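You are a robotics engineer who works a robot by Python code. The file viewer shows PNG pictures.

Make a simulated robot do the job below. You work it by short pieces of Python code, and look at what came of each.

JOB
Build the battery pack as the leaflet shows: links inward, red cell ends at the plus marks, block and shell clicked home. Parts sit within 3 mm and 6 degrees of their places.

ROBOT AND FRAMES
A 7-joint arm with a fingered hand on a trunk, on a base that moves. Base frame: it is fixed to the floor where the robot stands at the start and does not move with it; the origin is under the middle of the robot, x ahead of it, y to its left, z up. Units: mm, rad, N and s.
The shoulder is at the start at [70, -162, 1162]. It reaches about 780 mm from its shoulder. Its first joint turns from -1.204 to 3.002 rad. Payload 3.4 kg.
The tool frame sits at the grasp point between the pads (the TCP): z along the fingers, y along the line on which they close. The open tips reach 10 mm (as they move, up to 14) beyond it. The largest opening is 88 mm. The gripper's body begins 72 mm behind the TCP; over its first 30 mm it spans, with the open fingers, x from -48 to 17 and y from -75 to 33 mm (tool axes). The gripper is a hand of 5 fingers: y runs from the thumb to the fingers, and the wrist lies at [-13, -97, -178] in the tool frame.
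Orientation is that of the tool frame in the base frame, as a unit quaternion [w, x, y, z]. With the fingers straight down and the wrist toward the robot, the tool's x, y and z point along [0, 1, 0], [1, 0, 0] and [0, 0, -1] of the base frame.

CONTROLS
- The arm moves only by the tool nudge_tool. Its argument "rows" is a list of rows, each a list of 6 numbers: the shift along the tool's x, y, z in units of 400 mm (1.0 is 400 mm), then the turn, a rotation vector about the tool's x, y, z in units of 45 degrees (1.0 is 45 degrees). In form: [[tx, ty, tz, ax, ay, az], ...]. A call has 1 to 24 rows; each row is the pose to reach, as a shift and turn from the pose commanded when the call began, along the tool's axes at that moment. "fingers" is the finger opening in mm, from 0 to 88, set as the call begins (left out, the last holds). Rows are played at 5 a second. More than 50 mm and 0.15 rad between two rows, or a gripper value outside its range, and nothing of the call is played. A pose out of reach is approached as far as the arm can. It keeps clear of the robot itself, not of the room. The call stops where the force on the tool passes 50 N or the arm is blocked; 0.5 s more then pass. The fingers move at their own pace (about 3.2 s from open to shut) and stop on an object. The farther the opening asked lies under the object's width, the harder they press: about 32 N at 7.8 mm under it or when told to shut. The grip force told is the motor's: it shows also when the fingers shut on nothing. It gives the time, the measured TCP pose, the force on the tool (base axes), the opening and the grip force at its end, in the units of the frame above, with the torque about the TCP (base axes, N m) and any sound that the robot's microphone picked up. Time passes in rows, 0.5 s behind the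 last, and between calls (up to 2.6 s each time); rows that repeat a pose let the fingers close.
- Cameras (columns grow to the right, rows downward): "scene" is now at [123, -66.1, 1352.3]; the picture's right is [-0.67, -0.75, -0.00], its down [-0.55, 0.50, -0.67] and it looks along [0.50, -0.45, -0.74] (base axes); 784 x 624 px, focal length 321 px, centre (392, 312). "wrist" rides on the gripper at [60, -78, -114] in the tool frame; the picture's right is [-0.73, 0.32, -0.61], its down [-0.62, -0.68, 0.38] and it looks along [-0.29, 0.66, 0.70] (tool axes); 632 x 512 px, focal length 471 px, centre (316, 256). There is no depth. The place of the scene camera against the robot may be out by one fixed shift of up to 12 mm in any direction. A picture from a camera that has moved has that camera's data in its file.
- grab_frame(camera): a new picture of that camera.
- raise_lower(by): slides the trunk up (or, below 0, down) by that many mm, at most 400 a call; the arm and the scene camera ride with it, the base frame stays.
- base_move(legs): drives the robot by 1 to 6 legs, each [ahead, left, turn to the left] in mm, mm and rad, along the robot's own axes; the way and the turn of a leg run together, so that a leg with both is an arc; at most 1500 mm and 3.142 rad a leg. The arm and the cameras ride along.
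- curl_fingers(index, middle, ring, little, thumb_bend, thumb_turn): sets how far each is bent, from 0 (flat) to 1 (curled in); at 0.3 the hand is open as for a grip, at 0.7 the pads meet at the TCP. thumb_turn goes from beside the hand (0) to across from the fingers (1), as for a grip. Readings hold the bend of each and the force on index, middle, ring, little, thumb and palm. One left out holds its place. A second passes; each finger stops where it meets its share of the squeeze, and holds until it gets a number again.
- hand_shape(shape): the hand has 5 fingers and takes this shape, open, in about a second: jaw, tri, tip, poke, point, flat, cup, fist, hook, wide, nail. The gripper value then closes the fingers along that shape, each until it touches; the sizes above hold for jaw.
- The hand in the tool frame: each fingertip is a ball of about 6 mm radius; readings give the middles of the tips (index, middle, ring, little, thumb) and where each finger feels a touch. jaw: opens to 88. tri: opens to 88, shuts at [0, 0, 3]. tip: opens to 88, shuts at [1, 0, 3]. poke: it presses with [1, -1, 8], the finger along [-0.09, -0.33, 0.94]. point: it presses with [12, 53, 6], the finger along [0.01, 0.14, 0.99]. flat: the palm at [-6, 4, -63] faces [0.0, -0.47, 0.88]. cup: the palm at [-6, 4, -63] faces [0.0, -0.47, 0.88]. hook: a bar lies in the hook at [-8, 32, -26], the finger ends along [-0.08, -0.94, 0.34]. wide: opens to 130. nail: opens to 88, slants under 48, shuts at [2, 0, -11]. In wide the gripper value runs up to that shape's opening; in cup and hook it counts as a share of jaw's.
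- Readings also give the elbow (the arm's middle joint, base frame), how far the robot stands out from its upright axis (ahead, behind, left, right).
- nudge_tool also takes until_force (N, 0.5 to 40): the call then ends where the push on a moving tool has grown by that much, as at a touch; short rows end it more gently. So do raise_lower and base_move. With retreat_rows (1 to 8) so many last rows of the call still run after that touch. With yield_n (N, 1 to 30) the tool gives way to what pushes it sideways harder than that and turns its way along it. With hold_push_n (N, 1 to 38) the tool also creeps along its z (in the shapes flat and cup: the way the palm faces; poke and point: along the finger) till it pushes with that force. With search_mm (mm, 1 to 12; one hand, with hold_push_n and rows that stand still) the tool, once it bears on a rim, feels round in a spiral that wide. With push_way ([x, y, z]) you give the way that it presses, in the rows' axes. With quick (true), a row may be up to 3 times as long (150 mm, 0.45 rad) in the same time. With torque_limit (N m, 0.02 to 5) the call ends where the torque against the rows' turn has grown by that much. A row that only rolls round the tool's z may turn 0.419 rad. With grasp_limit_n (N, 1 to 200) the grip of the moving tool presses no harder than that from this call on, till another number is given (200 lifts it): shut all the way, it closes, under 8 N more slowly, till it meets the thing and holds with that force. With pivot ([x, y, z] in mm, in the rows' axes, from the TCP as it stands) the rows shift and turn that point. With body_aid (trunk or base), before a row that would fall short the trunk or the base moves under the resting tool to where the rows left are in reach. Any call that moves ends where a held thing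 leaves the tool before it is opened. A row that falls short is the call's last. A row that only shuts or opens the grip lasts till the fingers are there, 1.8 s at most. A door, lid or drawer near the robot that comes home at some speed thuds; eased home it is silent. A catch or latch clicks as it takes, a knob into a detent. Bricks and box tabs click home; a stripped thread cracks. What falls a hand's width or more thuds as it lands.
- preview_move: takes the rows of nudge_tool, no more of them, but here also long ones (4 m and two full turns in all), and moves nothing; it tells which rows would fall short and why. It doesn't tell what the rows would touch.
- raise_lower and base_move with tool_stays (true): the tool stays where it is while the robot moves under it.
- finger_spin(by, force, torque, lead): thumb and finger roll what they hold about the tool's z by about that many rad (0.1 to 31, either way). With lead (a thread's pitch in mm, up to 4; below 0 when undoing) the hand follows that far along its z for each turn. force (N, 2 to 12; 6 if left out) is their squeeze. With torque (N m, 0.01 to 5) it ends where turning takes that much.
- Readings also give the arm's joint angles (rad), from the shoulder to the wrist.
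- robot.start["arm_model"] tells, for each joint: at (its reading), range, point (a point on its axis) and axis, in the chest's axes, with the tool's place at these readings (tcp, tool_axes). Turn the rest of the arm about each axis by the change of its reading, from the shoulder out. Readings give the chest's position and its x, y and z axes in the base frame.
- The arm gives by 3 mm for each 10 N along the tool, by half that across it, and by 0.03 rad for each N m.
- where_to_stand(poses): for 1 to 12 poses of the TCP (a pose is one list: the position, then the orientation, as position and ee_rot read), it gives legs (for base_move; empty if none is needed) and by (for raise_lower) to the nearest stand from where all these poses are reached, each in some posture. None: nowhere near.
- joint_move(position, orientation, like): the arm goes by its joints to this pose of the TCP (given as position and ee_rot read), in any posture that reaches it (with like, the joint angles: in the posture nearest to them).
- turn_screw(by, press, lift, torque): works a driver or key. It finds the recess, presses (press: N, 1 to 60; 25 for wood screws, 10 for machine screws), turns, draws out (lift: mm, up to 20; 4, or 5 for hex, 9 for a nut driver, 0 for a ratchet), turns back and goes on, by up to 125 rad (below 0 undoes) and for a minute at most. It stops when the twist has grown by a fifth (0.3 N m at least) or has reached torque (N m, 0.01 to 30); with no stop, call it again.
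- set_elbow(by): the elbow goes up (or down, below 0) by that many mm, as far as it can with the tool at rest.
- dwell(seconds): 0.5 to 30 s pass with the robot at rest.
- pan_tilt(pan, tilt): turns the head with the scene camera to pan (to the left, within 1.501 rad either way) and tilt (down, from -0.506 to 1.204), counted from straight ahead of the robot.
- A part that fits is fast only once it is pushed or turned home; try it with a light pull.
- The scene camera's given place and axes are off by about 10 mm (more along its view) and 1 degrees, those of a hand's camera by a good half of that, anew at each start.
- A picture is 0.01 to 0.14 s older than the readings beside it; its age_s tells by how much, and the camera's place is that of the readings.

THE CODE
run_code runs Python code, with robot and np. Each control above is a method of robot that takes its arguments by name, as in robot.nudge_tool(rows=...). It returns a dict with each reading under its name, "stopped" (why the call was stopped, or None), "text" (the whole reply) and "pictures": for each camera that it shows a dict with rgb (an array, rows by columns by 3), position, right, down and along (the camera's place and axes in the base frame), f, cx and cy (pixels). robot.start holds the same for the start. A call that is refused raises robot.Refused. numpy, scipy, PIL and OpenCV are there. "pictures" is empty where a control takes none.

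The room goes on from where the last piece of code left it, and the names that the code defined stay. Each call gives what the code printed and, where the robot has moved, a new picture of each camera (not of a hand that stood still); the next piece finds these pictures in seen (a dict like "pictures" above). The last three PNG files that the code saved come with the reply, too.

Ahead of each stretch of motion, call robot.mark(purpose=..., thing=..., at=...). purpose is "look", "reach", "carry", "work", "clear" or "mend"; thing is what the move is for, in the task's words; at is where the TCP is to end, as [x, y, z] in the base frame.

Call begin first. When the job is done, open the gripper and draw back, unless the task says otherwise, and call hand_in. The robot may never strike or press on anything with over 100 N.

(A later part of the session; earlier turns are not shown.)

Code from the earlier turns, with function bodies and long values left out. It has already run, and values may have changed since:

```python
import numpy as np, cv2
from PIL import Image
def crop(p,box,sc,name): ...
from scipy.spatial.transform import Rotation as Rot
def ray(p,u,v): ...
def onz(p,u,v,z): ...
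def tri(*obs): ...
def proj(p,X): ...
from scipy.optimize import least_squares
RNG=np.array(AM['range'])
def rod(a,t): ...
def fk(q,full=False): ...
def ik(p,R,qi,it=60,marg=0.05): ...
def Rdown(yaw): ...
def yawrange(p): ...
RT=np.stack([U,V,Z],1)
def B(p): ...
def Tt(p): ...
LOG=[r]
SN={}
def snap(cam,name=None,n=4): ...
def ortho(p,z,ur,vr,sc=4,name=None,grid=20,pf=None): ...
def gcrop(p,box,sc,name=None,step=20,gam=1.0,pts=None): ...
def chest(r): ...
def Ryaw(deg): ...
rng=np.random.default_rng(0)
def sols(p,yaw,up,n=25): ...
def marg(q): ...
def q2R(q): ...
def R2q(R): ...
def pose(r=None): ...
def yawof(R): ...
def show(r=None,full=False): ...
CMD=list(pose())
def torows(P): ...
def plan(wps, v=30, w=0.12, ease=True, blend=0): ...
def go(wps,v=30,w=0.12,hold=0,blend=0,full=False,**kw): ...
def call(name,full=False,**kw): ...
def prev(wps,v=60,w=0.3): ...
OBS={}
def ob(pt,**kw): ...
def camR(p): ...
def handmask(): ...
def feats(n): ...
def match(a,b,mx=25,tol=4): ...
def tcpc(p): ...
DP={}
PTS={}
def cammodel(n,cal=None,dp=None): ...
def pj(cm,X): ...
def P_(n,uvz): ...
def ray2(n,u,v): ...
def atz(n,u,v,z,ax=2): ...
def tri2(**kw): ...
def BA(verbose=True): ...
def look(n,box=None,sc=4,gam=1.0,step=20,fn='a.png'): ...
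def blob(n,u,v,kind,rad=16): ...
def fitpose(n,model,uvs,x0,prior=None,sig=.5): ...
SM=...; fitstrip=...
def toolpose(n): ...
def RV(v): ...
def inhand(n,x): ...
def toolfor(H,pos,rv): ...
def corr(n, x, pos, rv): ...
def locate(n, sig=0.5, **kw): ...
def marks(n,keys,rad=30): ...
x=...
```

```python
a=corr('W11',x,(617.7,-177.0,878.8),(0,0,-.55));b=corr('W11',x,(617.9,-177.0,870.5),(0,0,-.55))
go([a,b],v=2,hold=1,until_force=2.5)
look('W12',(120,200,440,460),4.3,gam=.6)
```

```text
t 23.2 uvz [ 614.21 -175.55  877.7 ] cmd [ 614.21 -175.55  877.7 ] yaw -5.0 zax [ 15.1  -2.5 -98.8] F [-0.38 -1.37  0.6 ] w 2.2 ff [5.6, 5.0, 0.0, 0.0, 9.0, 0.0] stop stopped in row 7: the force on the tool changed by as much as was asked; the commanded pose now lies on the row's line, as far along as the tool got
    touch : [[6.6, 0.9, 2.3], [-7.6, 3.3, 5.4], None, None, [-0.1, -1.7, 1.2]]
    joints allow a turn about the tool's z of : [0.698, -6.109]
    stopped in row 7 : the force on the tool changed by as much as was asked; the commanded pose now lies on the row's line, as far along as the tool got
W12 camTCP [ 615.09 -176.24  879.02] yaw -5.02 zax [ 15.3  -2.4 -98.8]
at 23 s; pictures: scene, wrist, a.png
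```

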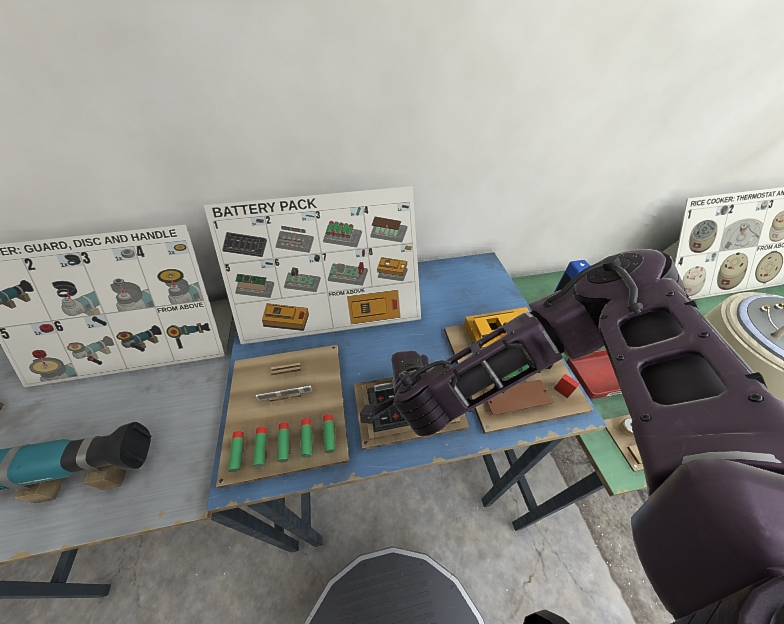

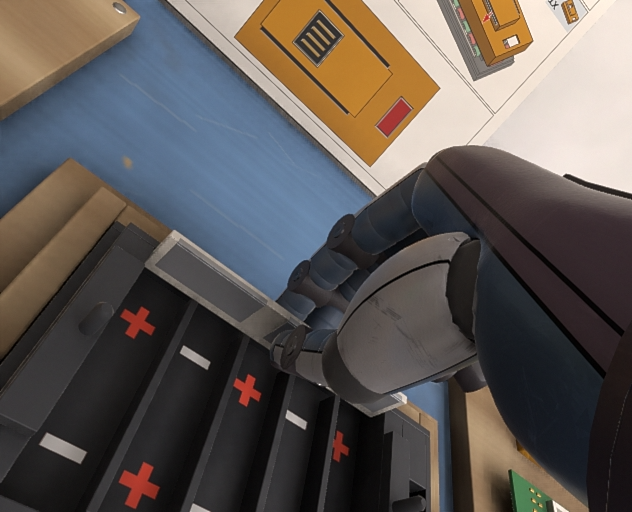

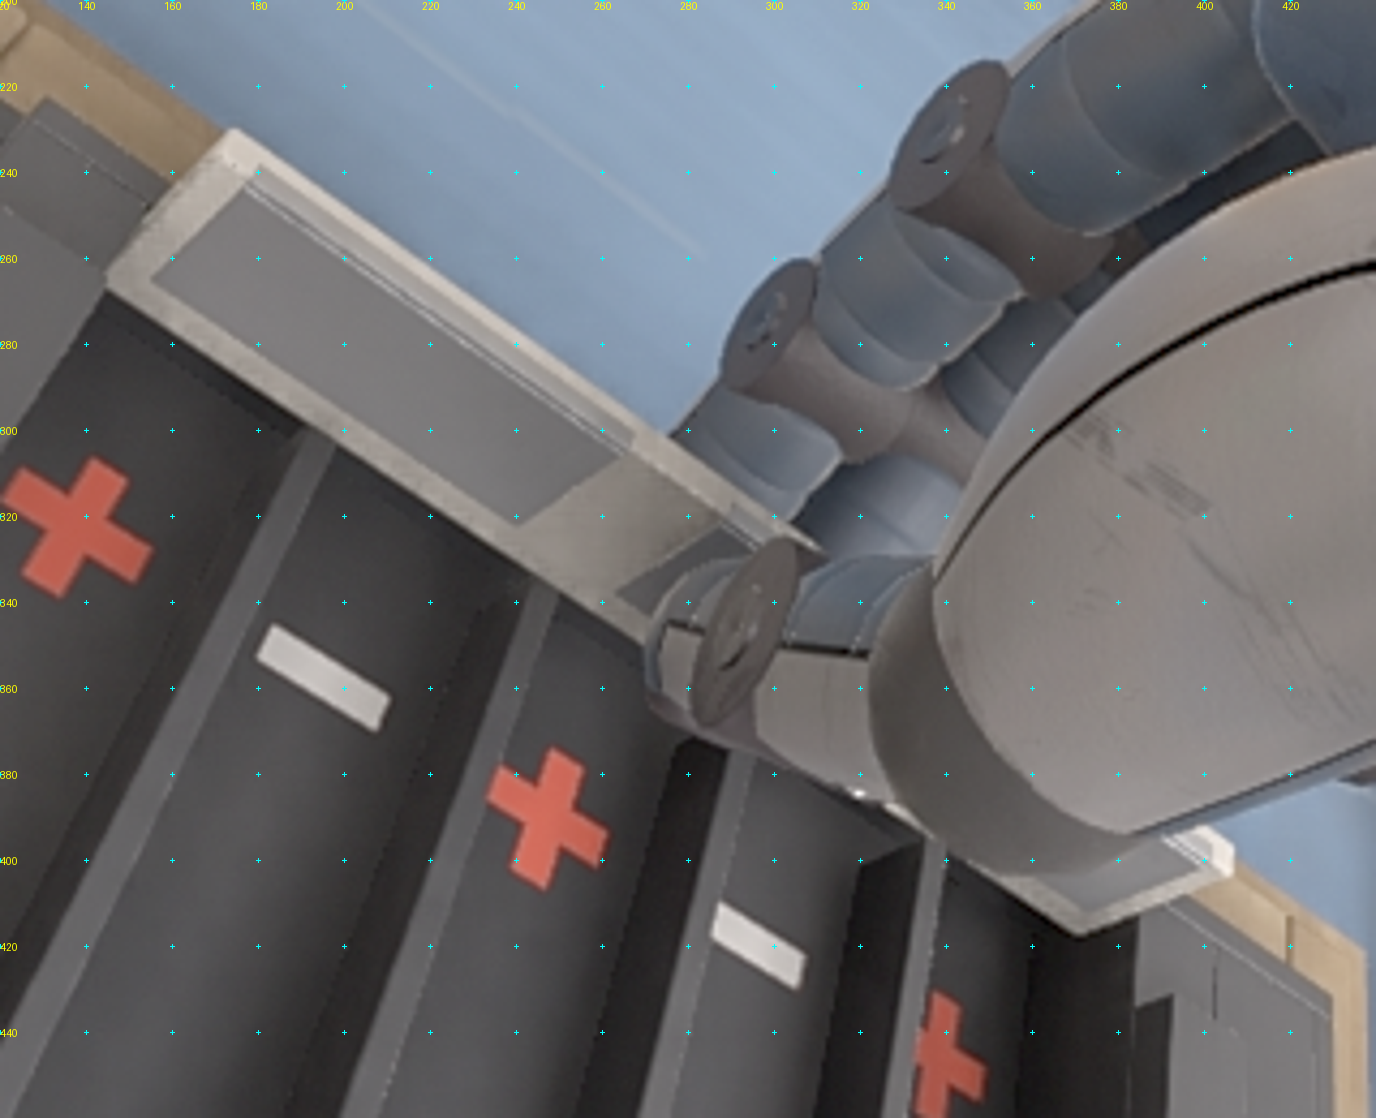

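```python
locate('W12',**marks('W12',['p1','m1','m2','p3','p2']),ledgeFRi=(392.8,431.3))
x=fitstrip('W12',[618,-177,875,0,0,0],TLB=(174.5,229.3),TLF=(169.5,236),TRB=(406.7,396.7),TRF=(406.7,403.5),BRF=(371.3,417.8))
for k in('BLF','BRF'):print(k,x[:3]+RV(x[3:])@SM[k])
pts=[P_('W12',PTS[k]) for k in('rib1F','rib2F','rib3F','rib4F')];print(pts)
gcrop(SN['W12'],(135,240,275,360),9,'a.png',gam=.5,pts=pts,step=10)
gcrop(SN['W12'],(270,360,420,440),9,'b.png',gam=.5,pts=pts,step=10)
```

```text
locate W12 [ 1.07 -0.84 -0.46] [0.04 0.   0.  ] res [-0.1 -0.   0.1  0.1  0.   0.   0.1 -0.   0.1 -0.2 -0.2  0.1] TCP [ 616.17 -177.08  878.57]
fit [ 618.8  -177.03  871.21   -0.55   -0.15   -0.96] sd [1.1  0.4  1.12 0.93 0.92 0.91] res [-0.5  0.2  0.4 -0.2  0.1 -0.1 -0.1  0.2 -0.  -0.1]
BLF [ 618.18 -125.6   861.71]
BRF [ 616.46 -228.58  862.7 ]
[array([195.51, 300.22]), array([247.39, 335.22]), array([294.58, 366.55]), array([338.43, 394.93])]
at 23 s; pictures: a.png, b.png
```

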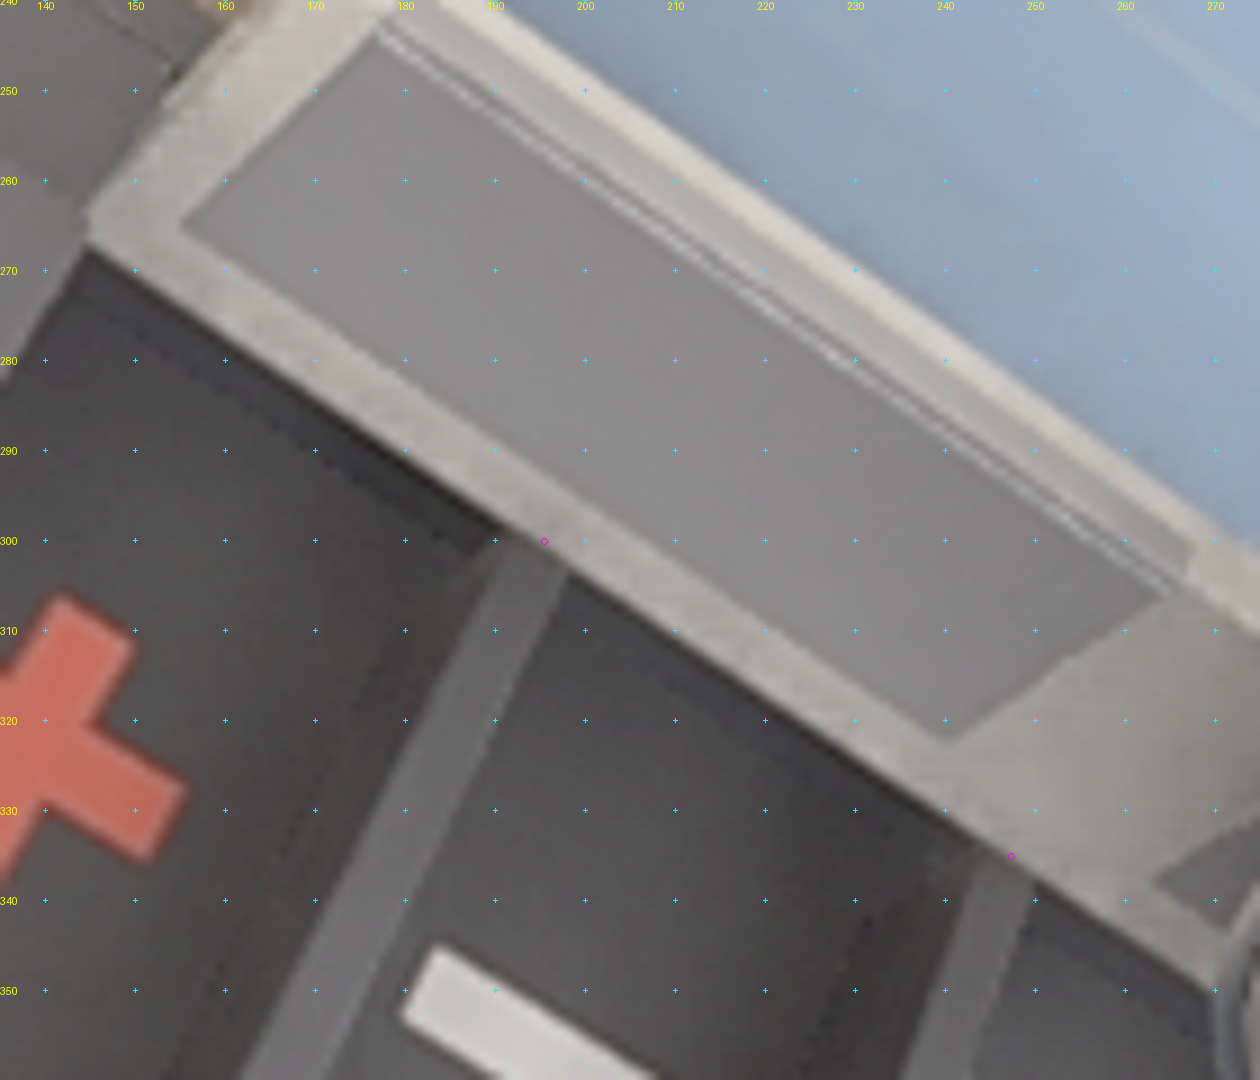

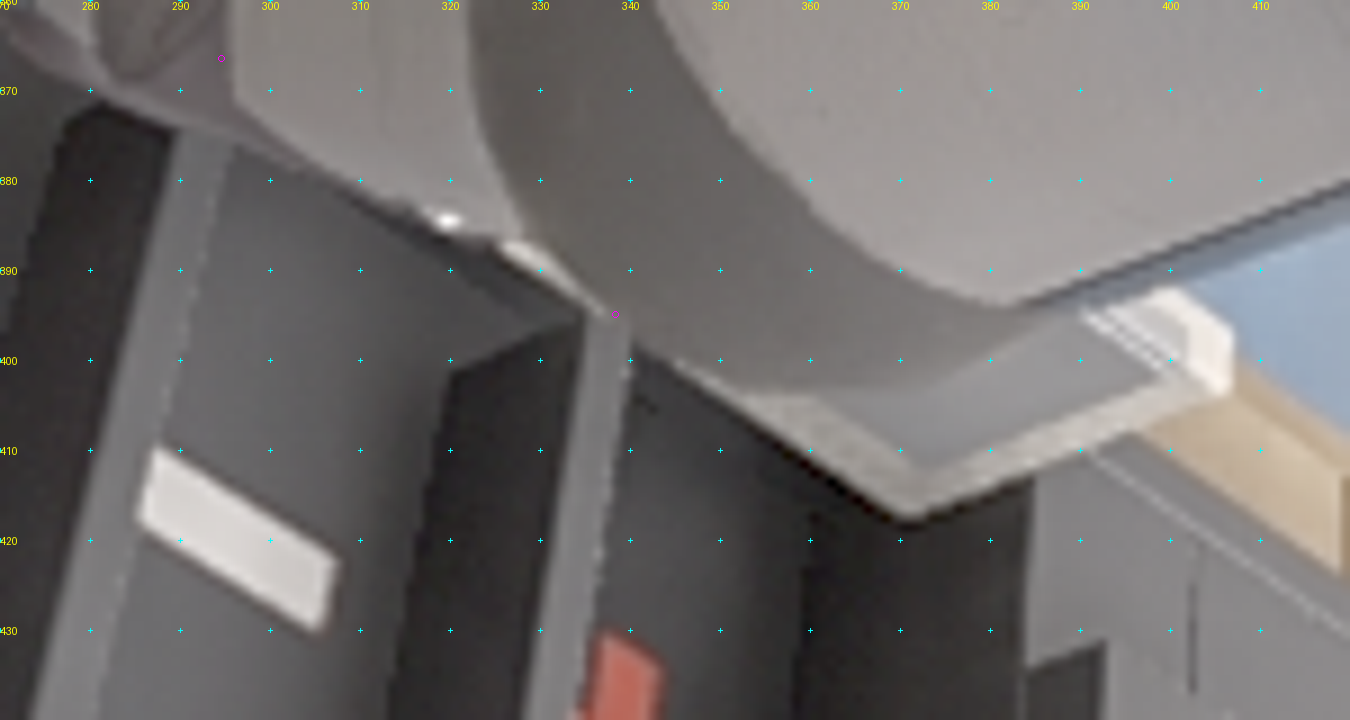

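```python
CMD[0]=B([b[0][0],b[0][1],879.5]);CMD[1]=b[1]
def go(wps,v=30,w=0.12,hold=0,blend=0,full=False,pre=0,**kw):
    P=plan(wps,v,w,blend=blend);P=[(CMD[0],CMD[1],np.zeros(3))]*pre+P+[P[-1]]*hold
    assert len(P)<=24,len(P)
    r=robot.nudge_tool(rows=torows(P),**kw);r.pop('pictures',None)
    if r['stopped'] or any(k in kw for k in('hold_push_n','yield_n')):
        pc=robot.grab_frame(camera='wrist')['pictures']['wrist'];m,Rm=tcpc(pc);m=m+[0,0,1]
        if any(k in kw for k in('hold_push_n','yield_n')):
            CMD[0]=m;CMD[1]=P[-1][1] if Rot.from_matrix(Rm.T@P[-1][1]).magnitude()<0.02 else Rm
        else:
            Q=[(CMD[0],CMD[1])]+[(p,R) for p,R,_ in P];best=None
            for i in range(len(P)):
                for t in np.linspace(0,1,41):
                    p=Q[i][0]*(1-t)+Q[i+1][0]*t;R=Q[i][1]@Rot.from_rotvec(t*Rot.from_matrix(Q[i][1].T@Q[i+1][1]).as_rotvec()).as_matrix()
                    e=np.linalg.norm(p-m)+50*Rot.from_matrix(R.T@Rm).magnitude()
                    if best is None or e<best[0]:best=(e,p,R)
            CMD[0],CMD[1]=best[1:]
    else: CMD[0],CMD[1]=P[-1][0],P[-1][1]
    r['cmd']=(CMD[0].copy(),CMD[1].copy());LOG.append(r);show(r,full);return r
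def rel(du=0,dv=0,dz=0): return (Tt(CMD[0])+[du,dv,dz],CMD[1].copy())
go([rel(0.4,0,-1.8)],v=1,full=True)
robot.mark(purpose='clear',thing='far link strip',at=B([617,-177,905]).tolist())
go([rel()],fingers=14,hold=1,full=True)
look('W13',(120,200,440,460),4.3,gam=.6)
```

```text
t 23.9 uvz [ 614.75 -175.53  877.4 ] cmd [ 616.24 -177.7   877.7 ] yaw -5.0 zax [ 15.1  -2.5 -98.8] F [ 0.27 -0.86  3.5 ] w 2.3 ff [5.4, 7.1, 0.1, 0.0, 9.3, 0.0] stop None
    touch : [[5.1, 1.3, 2.2], [-7.9, 2.2, 6.2], None, None, [-0.5, -2.3, 2.0]]
    joints allow a turn about the tool's z of : [0.698, -6.109]
    tips [[5.8, 4.6, 3.2], [-6.9, 6.3, 3.0], [-21.5, -4.2, -55.0], [-31.3, -5.2, -59.1], [-0.7, -5.9, 2.0]] q [1.358, 0.621, -2.218, 2.068, 0.168, -1.337, 2.096] M [-0.06  0.01 -0.02] trunk [-749.0, 191.0]
t 25.4 uvz [ 616.43 -177.63  876.5 ] cmd [ 616.24 -177.7   877.7 ] yaw -5.0 zax [ 15.1  -2.5 -98.8] F [-0.46 -0.2  -0.2 ] w 15.1 ff [0.1, 0.0, 0.0, 0.0, 0.0, 0.0] stop None
    mean force : [-0.05, -0.12, 0.45]
    joints allow a turn about the tool's z of : [0.698, -6.109]
    tips [[7.3, 13.4, 3.2], [-6.8, 12.6, 2.8], [-20.8, -5.6, -47.1], [-30.1, -7.2, -54.2], [0.8, -12.9, 2.7]] q [1.356, 0.621, -2.218, 2.065, 0.168, -1.335, 2.098] M [0.01 0.   0.02] trunk [-749.0, 191.0]
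W13 camTCP [ 616.76 -177.18  876.31] yaw -5.08 zax [ 15.2  -2.5 -98.8]
at 25 s; pictures: scene, wrist, a.png
```

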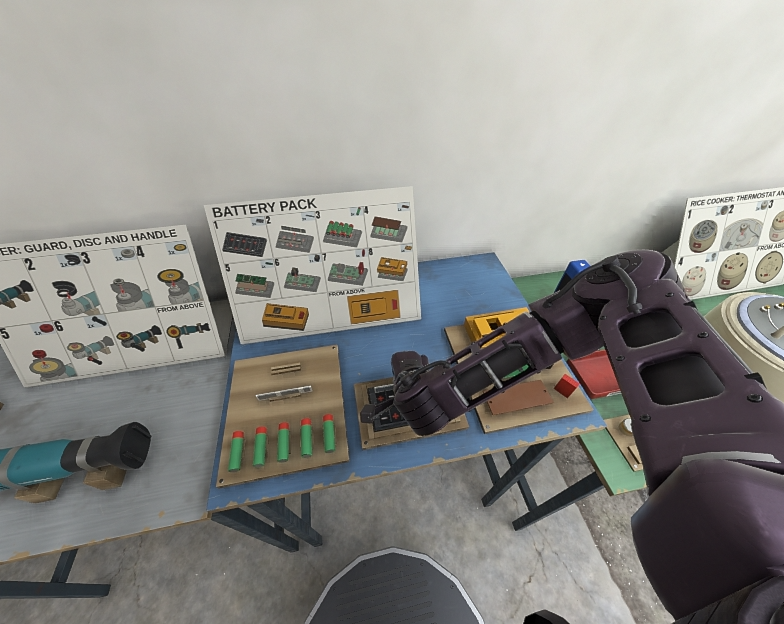

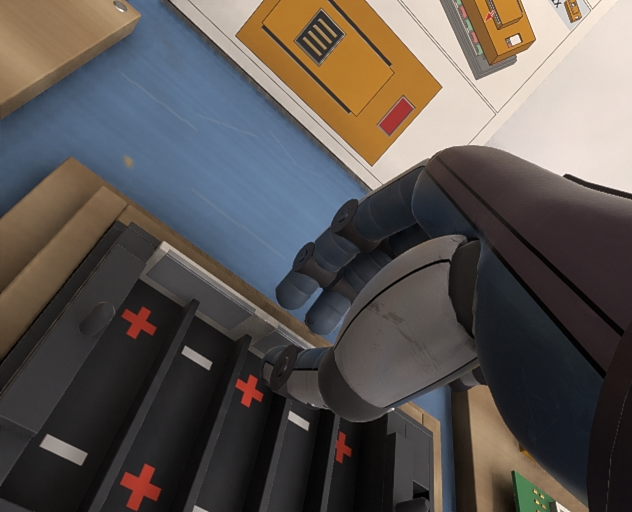

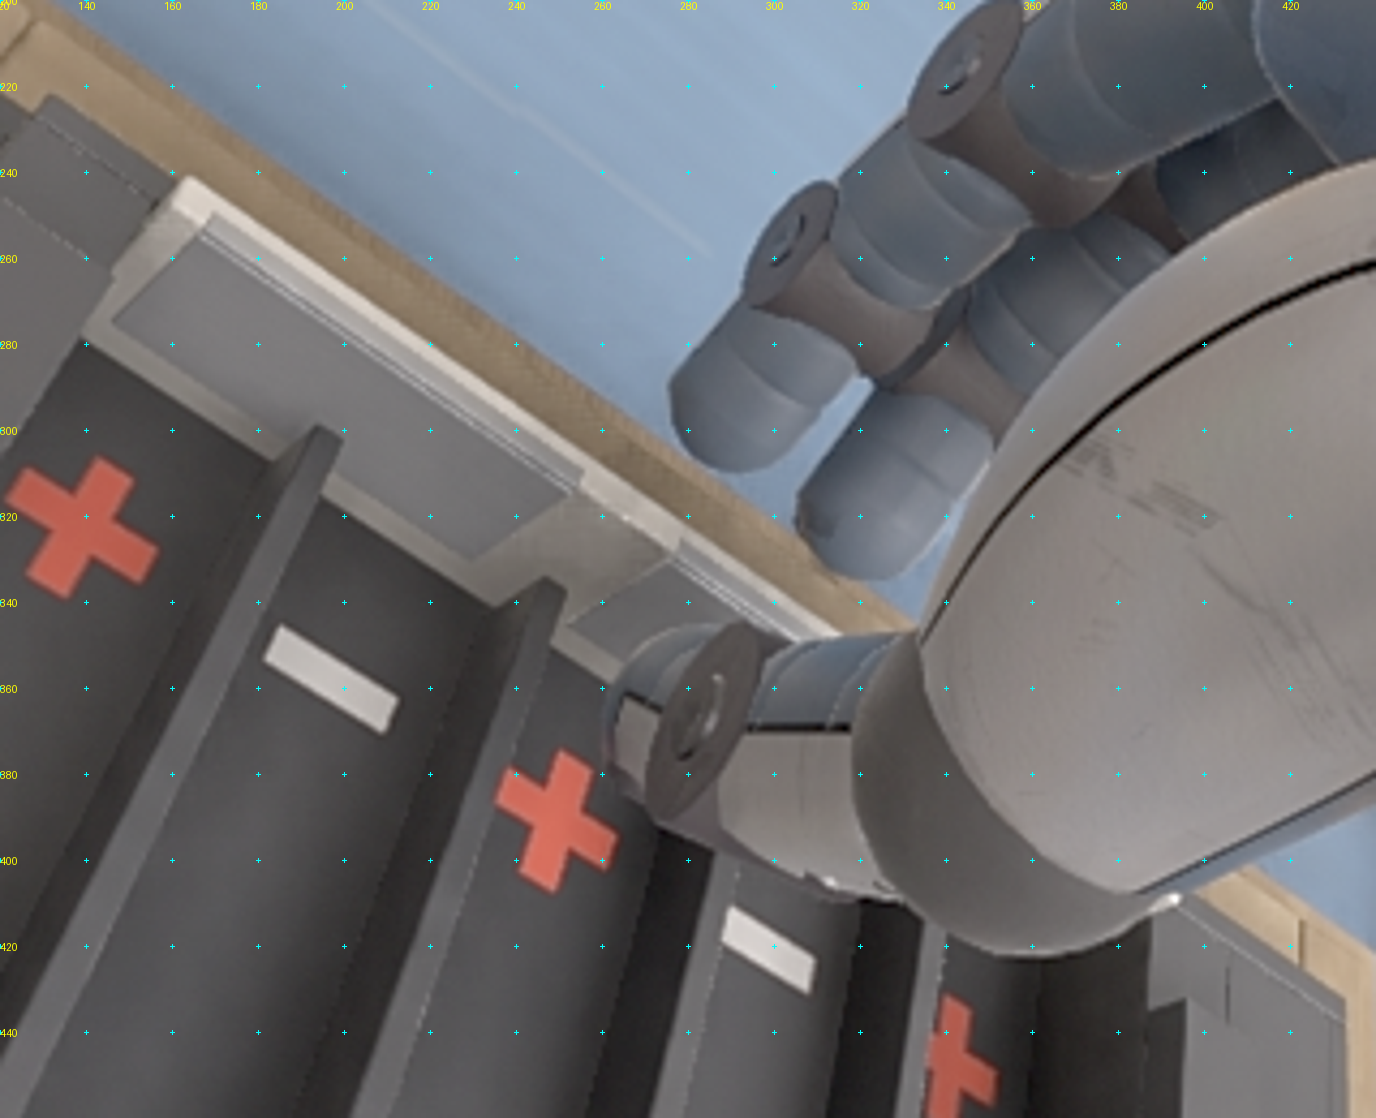

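```python
RS=RT@RV([0,0,-5.2])@RV([0,-8,0])@Rdown(0);print(RT.T@RS[:,2],yawof(RS))
robot.mark(purpose='reach',thing='near link strip',at=B([650,48,870]).tolist())
go([rel(0,0,35),((635,-60,935),RS),((650,40,915),RS),((650.3,48,893),RS)],v=28,blend=.8,fingers=20,full=True)
look('W14',(100,220,440,480),4,gam=.8)
R180=RT@RV([0,0,180])@RT.T@RS
def solsR(p,R,up=0,sh=(0,0),n=40):
    cp,cR=chest(LOG[-1]);out=[]
    pc=cR.T@(B(p)-cp-B([sh[0],sh[1],up]));Rc=cR.T@R
    for i in range(n):
        qi=np.array([1.5,.4,-2.2,1.6,2.2,-1.2,-2.3])+rng.normal(0,.5,7) if i%2 else rng.uniform(RNG[:,0],RNG[:,1])
        q,ok=ik(pc,Rc,np.clip(qi,RNG[:,0]+.05,RNG[:,1]-.05),60,0.01)
        if ok: out.append(q)
    return out
for up in(-100,0,60):
  for sh in((0,0),(40,0),(40,60)):
    o=solsR((550,-177,878),R180,up,sh)
    print(up,sh,len(o),*( (round(marg(max(o,key=marg)),2),max(o,key=marg)) if o else ()))
```

```text
[ 0.14 -0.01 -0.99] -5.200000000000002
t 28.3 uvz [648.64  50.61 894.  ] cmd [650.3  48.  893. ] yaw -5.1 zax [ 14.   -1.4 -99. ] F [-0.03  0.31 -0.2 ] w 19.3 ff [0.1, 0.0, 0.0, 0.0, 0.1, 0.0] stop None
    joints allow a turn about the tool's z of : [0.698, -1.571]
    tips [[8.4, 16.6, 2.6], [-6.8, 15.4, 3.1], [-20.8, -5.6, -47.1], [-31.0, -6.9, -52.0], [0.0, -16.6, 2.9]] q [1.328, -0.059, -2.039, 1.524, 0.553, -1.407, 2.04] M [0.01 0.   0.  ] trunk [-749.0, 191.0]
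W14 camTCP [650.23  49.44 893.67] yaw -5.05 zax [ 13.6  -1.7 -99.1]
-100 (0, 0) 25 0.07 [ 1.83  0.34 -2.49  1.52  2.63 -1.35 -2.48]
-100 (40, 0) 26 0.11 [ 1.79  0.47 -2.35  1.72  2.46 -1.3  -2.29]
-100 (40, 60) 28 0.09 [ 1.86  0.58 -2.48  1.74  2.44 -1.32 -2.43]
0 (0, 0) 25 0.12 [ 1.54  0.29 -2.45  1.29  2.51 -1.3  -2.53]
0 (40, 0) 21 0.19 [ 1.52  0.4  -2.35  1.51  2.35 -1.23 -2.37]
0 (40, 60) 26 0.15 [ 1.55  0.53 -2.41  1.53  2.32 -1.25 -2.48]
60 (0, 0) 35 0.11 [ 1.36  0.23 -2.43  1.07  2.49 -1.3  -2.61]
60 (40, 0) 23 0.2 [ 1.36  0.34 -2.34  1.31  2.33 -1.21 -2.45]
60 (40, 60) 31 0.18 [ 1.37  0.47 -2.37  1.33  2.29 -1.23 -2.55]
at 28 s; pictures: scene, wrist, a.png
```

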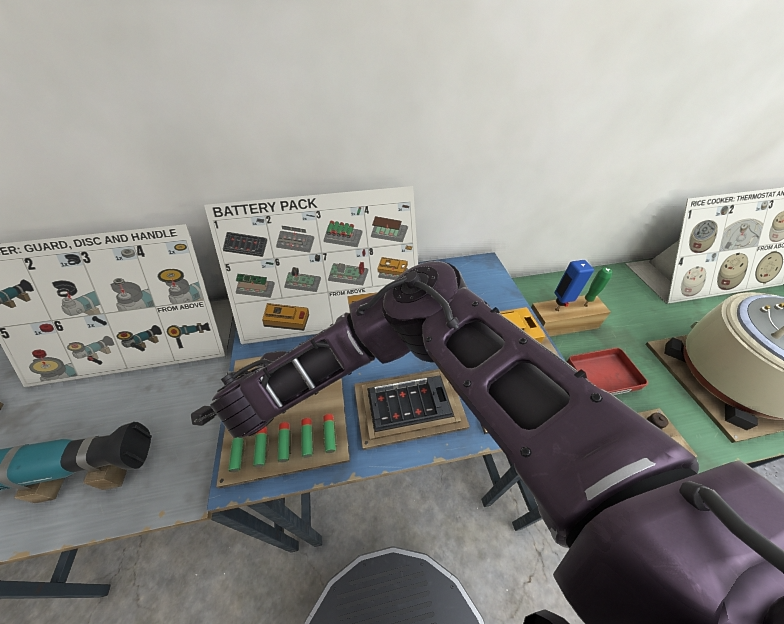

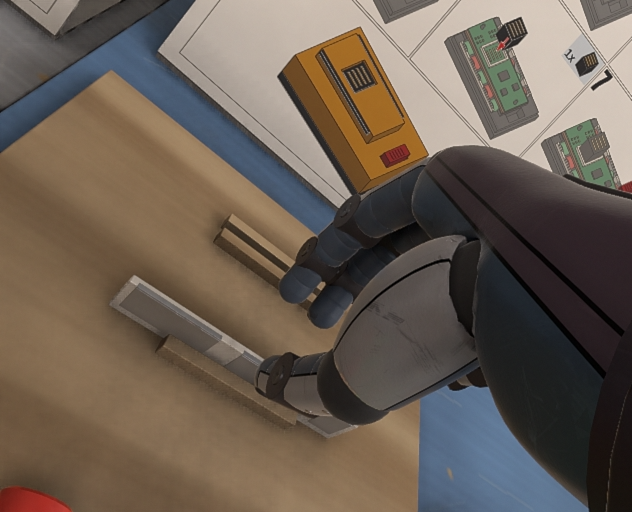

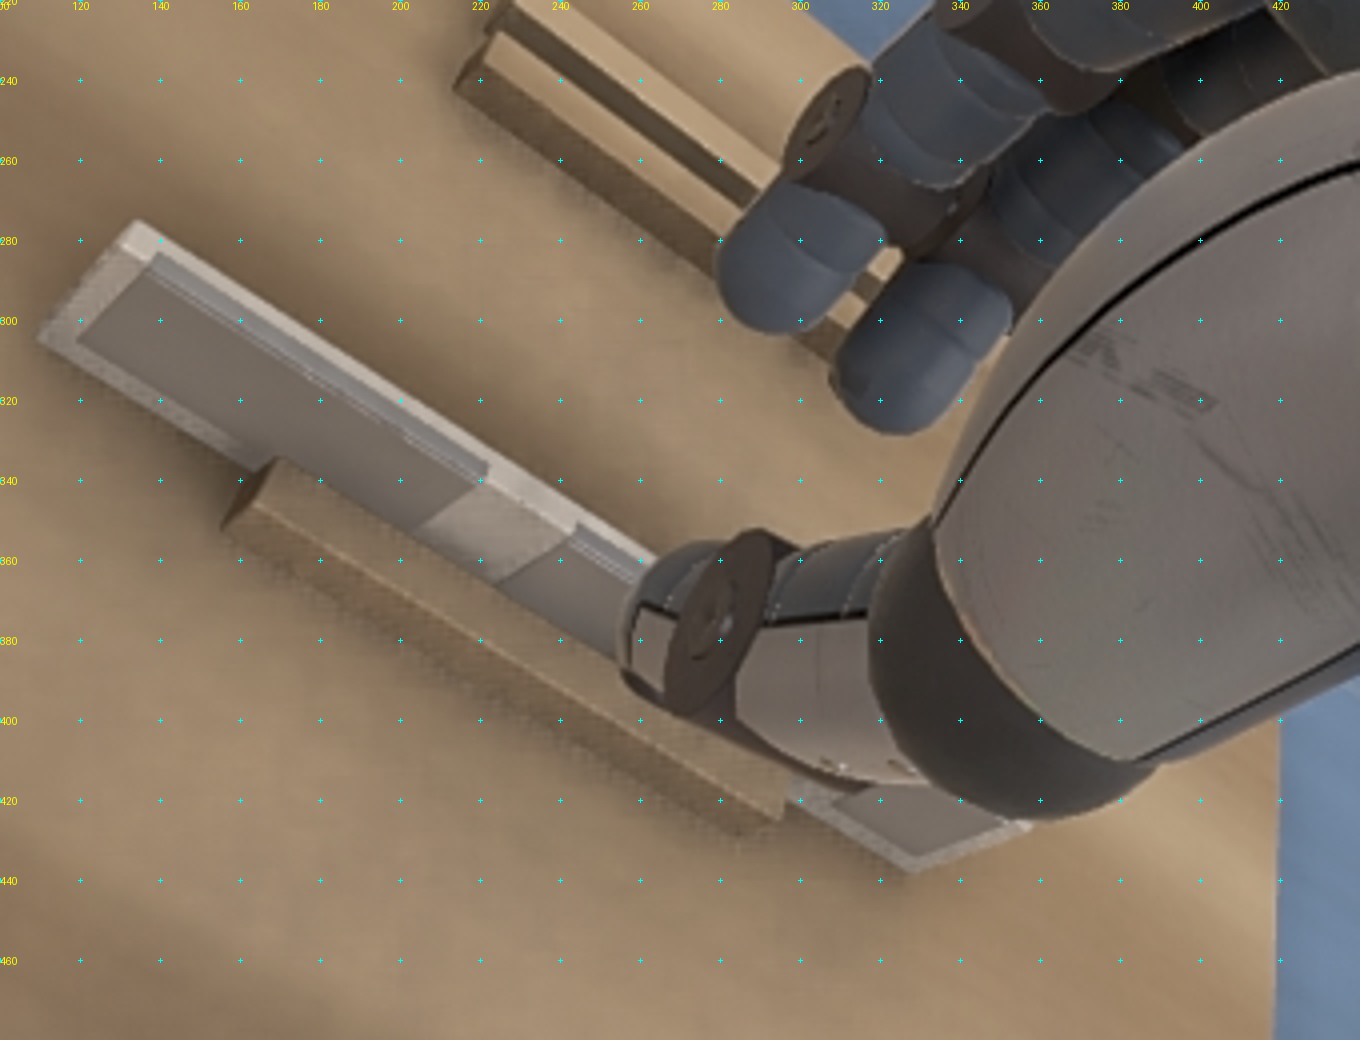

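```python
x=fitstrip('W14',[650,48,860,0,0,0],prior=lambda x:[(x[2]-859.7)/.7,x[3]/.3,x[4]/1],TLB=(134,274.7),TLF=(129,281),BLF=(109,304.3),TRF=(358,426.5),BRF=(328.3,438.5))
go([((x[0]-1.7,x[1]-1.0,869.8),RS)],v=10)
look('W15')
go([rel()],fingers=0,grasp_limit_n=12,hold=3,full=True)
look('W16',(130,200,430,450),4.5)
```

```text
fit [650.62  49.34 860.79  -0.57  -0.18  -0.67] sd [0.24 0.11 0.35 0.24 0.53 0.19] res [ 0.1 -0.   0.7  0.1 -0.6  0.1 -0.1  0.3 -0.4 -0.4]
t 29.4 uvz [648.49  50.21 868.4 ] cmd [648.92  48.34 869.8 ] yaw -5.1 zax [ 14.   -1.4 -99. ] F [ 0.97 -0.23  0.6 ] w 19.3 ff [0.1, 0.0, 0.0, 0.0, 0.1, 0.0] stop None
    joints allow a turn about the tool's z of : [0.698, -1.571]
W15 camTCP [648.61  48.47 869.11] yaw -5.12 zax [ 13.7  -1.7 -99. ]
t 31.2 uvz [647.3   48.93 868.7 ] cmd [648.92  48.34 869.8 ] yaw -5.0 zax [ 13.4  -1.5 -99.1] F [-2.73  0.99 -0.3 ] w 0.2 ff [4.1, 4.9, 0.0, 0.0, 12.2, 0.0] stop None
    mean force : [-1.42, 0.91, 0.75]
    touch : [[7.1, 0.3, 3.1], [-6.3, 0.7, 3.1], None, None, [-0.8, -5.0, 4.3]]
    joints allow a turn about the tool's z of : [0.698, -1.571]
    tips [[8.1, 3.9, 3.1], [-6.4, 4.6, 3.4], [-21.5, -5.8, -52.0], [-29.7, -7.5, -56.6], [-0.2, -7.1, 1.3]] q [1.204, -0.04, -1.972, 1.463, 0.438, -1.41, 1.972] M [0.02 0.04 0.  ] trunk [-749.0, 191.0]
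W16 camTCP [647.49  47.94 868.54] yaw -5.12 zax [ 13.4  -1.6 -99.1]
at 31 s; pictures: scene, wrist, a.png
```

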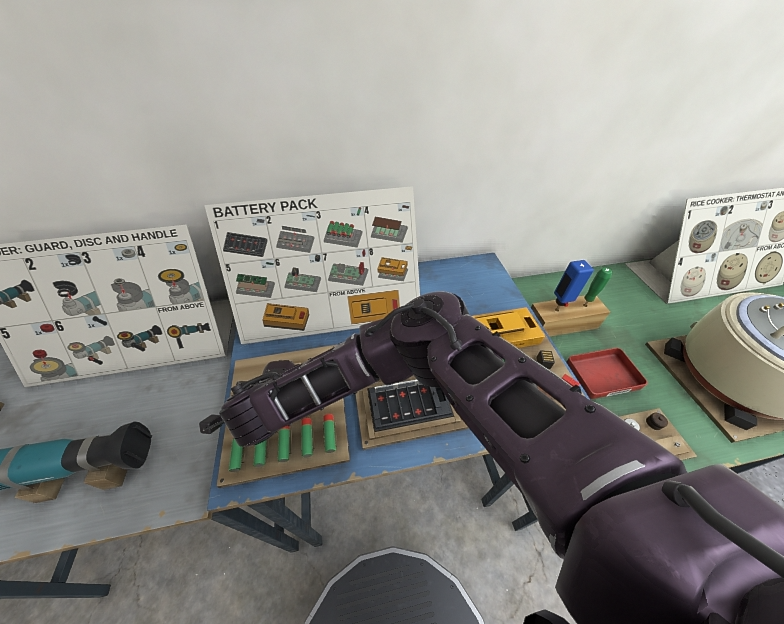

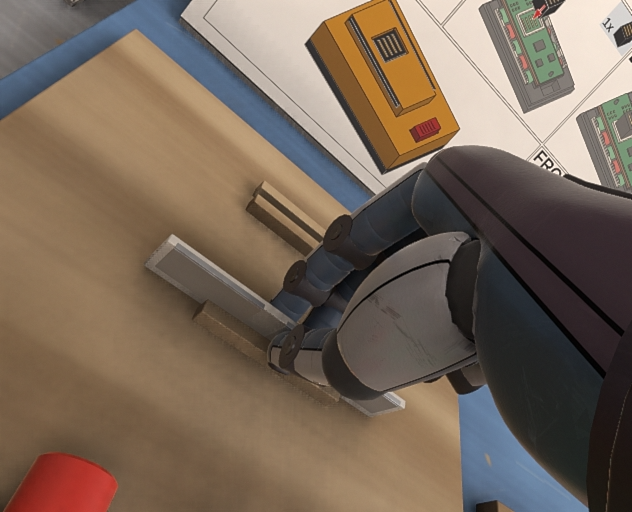

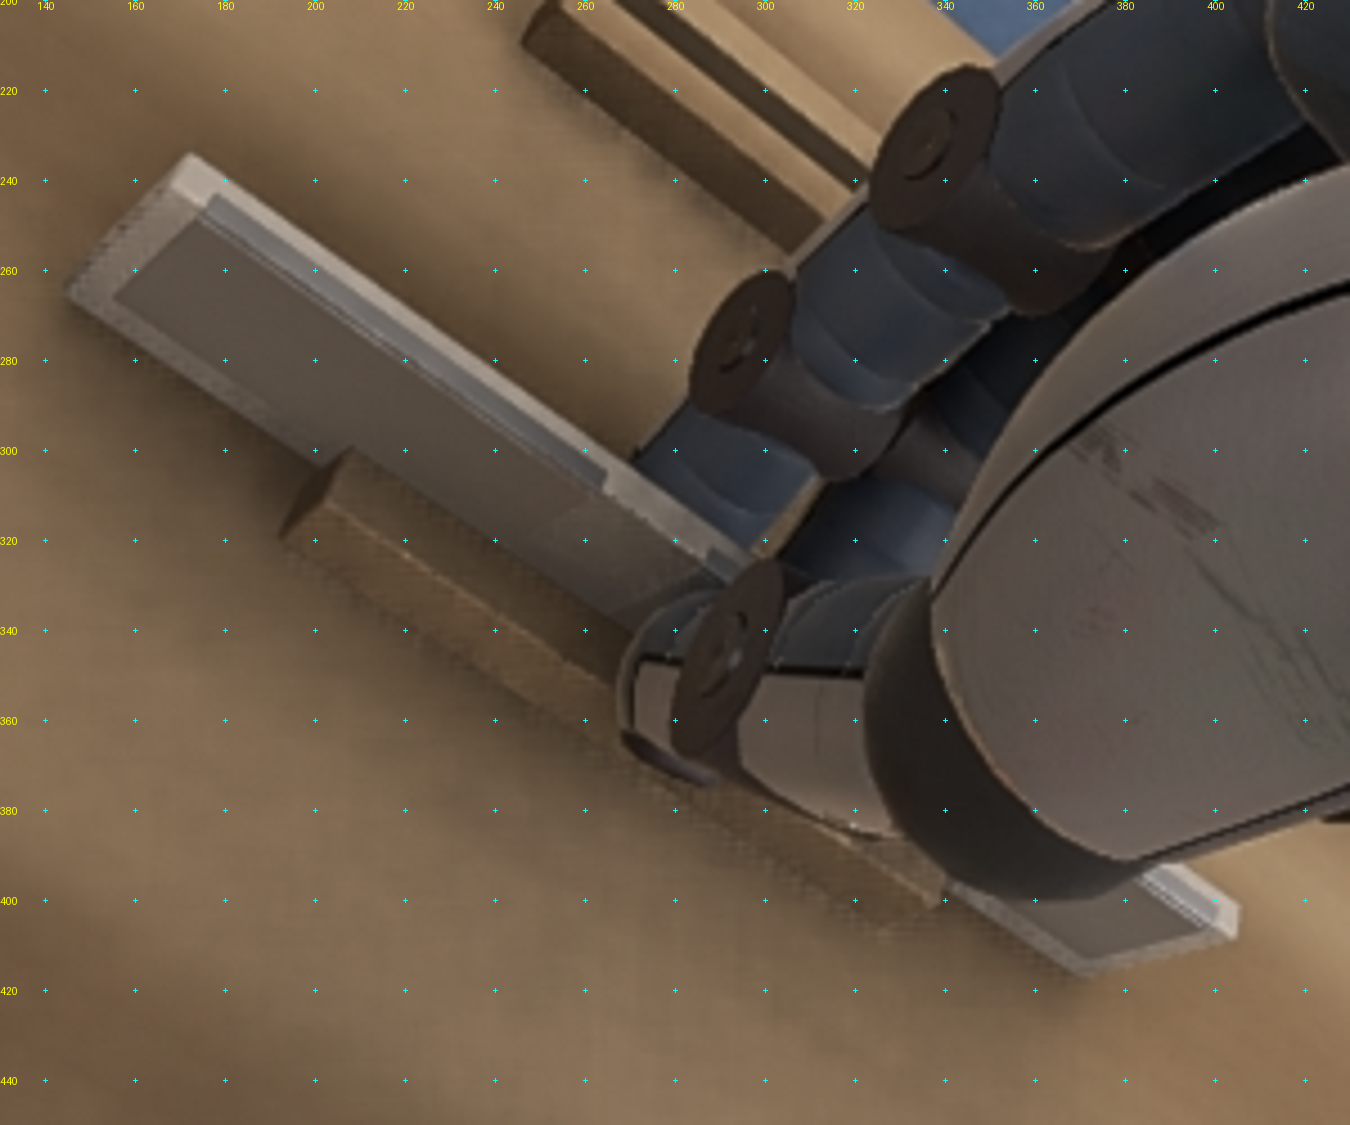

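```python
robot.mark(purpose='carry',thing='near link strip',at=B([551,-176,877]).tolist())
go([rel(0.3,0,4),rel(0.3,0,30)],v=7,full=True)
look('W17',(130,200,430,450),4.5)
def turn(R,deg): return RV([0,0,deg])@R
path=[((630,0,935),turn(RS,25)),((590,-100,945),turn(RS,100)),((555,-170,930),turn(RS,180))]
prev(path,v=30,w=.145);
```

```text
t 32.7 uvz [649.08  51.35 899.2 ] cmd [649.22  48.34 899.8 ] yaw -5.2 zax [ 13.8  -1.6 -99. ] F [-0.05 -0.13  0.7 ] w 0.2 ff [5.2, 5.9, 0.0, 0.0, 11.1, 0.1] stop None
    touch : [[8.1, 0.9, 3.1], [-7.4, 1.6, 2.7], None, None, [0.0, -2.1, 2.8]]
    joints allow a turn about the tool's z of : [0.698, -1.571]
    tips [[8.1, 3.9, 3.1], [-5.8, 6.0, 3.3], [-20.8, -3.7, -55.8], [-30.7, -4.6, -59.8], [0.1, -6.6, 2.2]] q [1.346, -0.059, -2.042, 1.539, 0.564, -1.41, 2.049] M [ 0.01 -0.01  0.01] trunk [-749.0, 191.0]
W17 camTCP [649.09  49.34 899.47] yaw -5.10 zax [ 13.9  -1.5 -99. ]
22 every row is in reach
fingertips at the last pose, as now bent (base frame): [[432.0, -382.0, 927.0], [437.0, -369.0, 927.0], [460.0, -364.0, 983.0], [466.0, -356.0, 988.0], [445.0, -380.0, 926.0]]
at 33 s; pictures: scene, wrist, a.png
```

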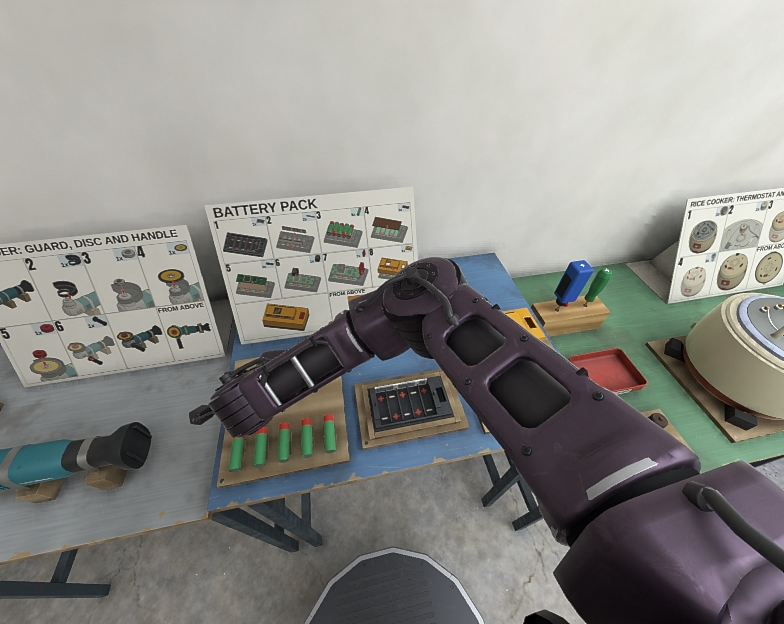

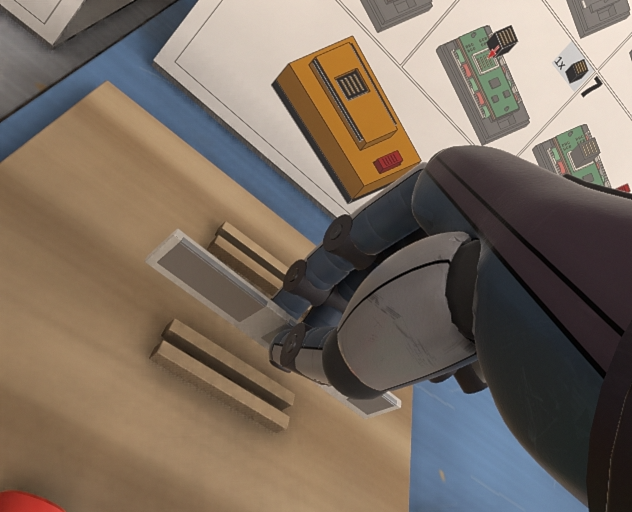

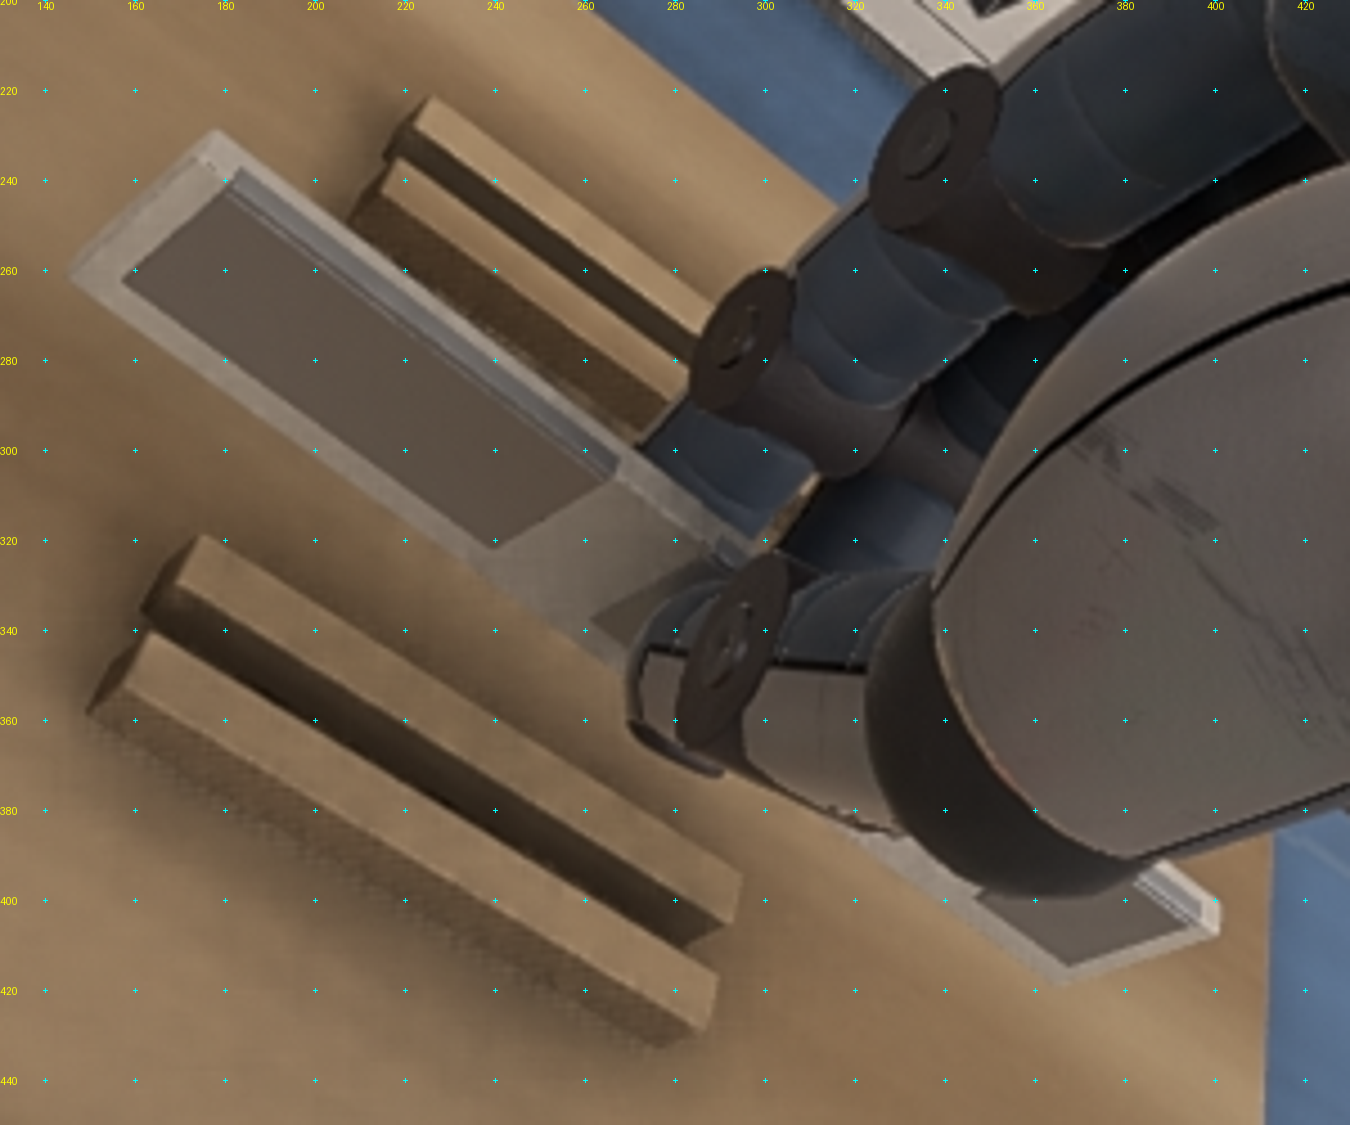

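```python
go(path[:2],v=30,w=.135,blend=1.5,full=True)
look('W18');Image.fromarray(SN['W18']['rgb']).resize((1264,1024),Image.BICUBIC).save('c.png')
go([((553,-175,915),turn(RS,180))],v=30,w=.135,full=True)
look('W19',(130,200,430,450),4.5,gam=.7)
gcrop(SN['W19'],(0,200,420,512),3.3,'b.png',gam=.6)
```

```text
t 36.0 uvz [588.72 -99.15 943.6 ] cmd [ 590. -100.  945.] yaw 95.1 zax [ -1.5  13.8 -99. ] F [-0.23 -0.21  0.3 ] w 0.2 ff [5.7, 5.7, 0.0, 0.0, 11.3, 0.0] stop None
    touch : [[7.8, 1.7, 3.4], [-8.9, 1.9, 2.2], None, None, [0.4, -1.7, 2.8]]
    joints allow a turn about the tool's z of : [2.793, -4.887]
    tips [[8.7, 5.2, 2.5], [-8.6, 4.5, 3.1], [-21.9, -3.1, -54.6], [-30.7, -4.6, -59.8], [0.1, -6.6, 2.2]] q [1.789, 0.513, -2.506, 1.773, 0.016, 0.354, 1.237] M [-0.03 -0.    0.01] trunk [-749.0, 191.0]
W18 camTCP [ 589.41 -100.46  944.92] yaw 95.04 zax [ -1.3  13.6 -99.1]
t 39.0 uvz [ 552.69 -172.76  914.7 ] cmd [ 553. -175.  915.] yaw 174.9 zax [-13.9   1.1 -99. ] F [ 0.8  -0.08  0.5 ] w 0.2 ff [4.9, 6.3, 0.1, 0.1, 11.2, 0.0] stop None
    touch : [[6.2, 1.1, 3.5], [-6.0, 1.6, 3.0], None, None, [-0.9, -2.0, 3.5]]
    joints allow a turn about the tool's z of : [1.571, -4.189]
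    tips [[6.0, 4.6, 3.0], [-5.8, 4.9, 3.0], [-21.9, -3.1, -54.6], [-30.7, -4.6, -59.8], [-0.8, -5.8, 2.6]] q [1.564, 0.367, -2.286, 1.368, -0.737, 1.388, 0.735] M [ 0.03  0.   -0.02] trunk [-749.0, 191.0]
W19 camTCP [ 552.14 -173.86  914.57] yaw 174.91 zax [-14.2   1.3 -99. ]
at 39 s; pictures: scene, wrist, c.png, a.png, b.png
```

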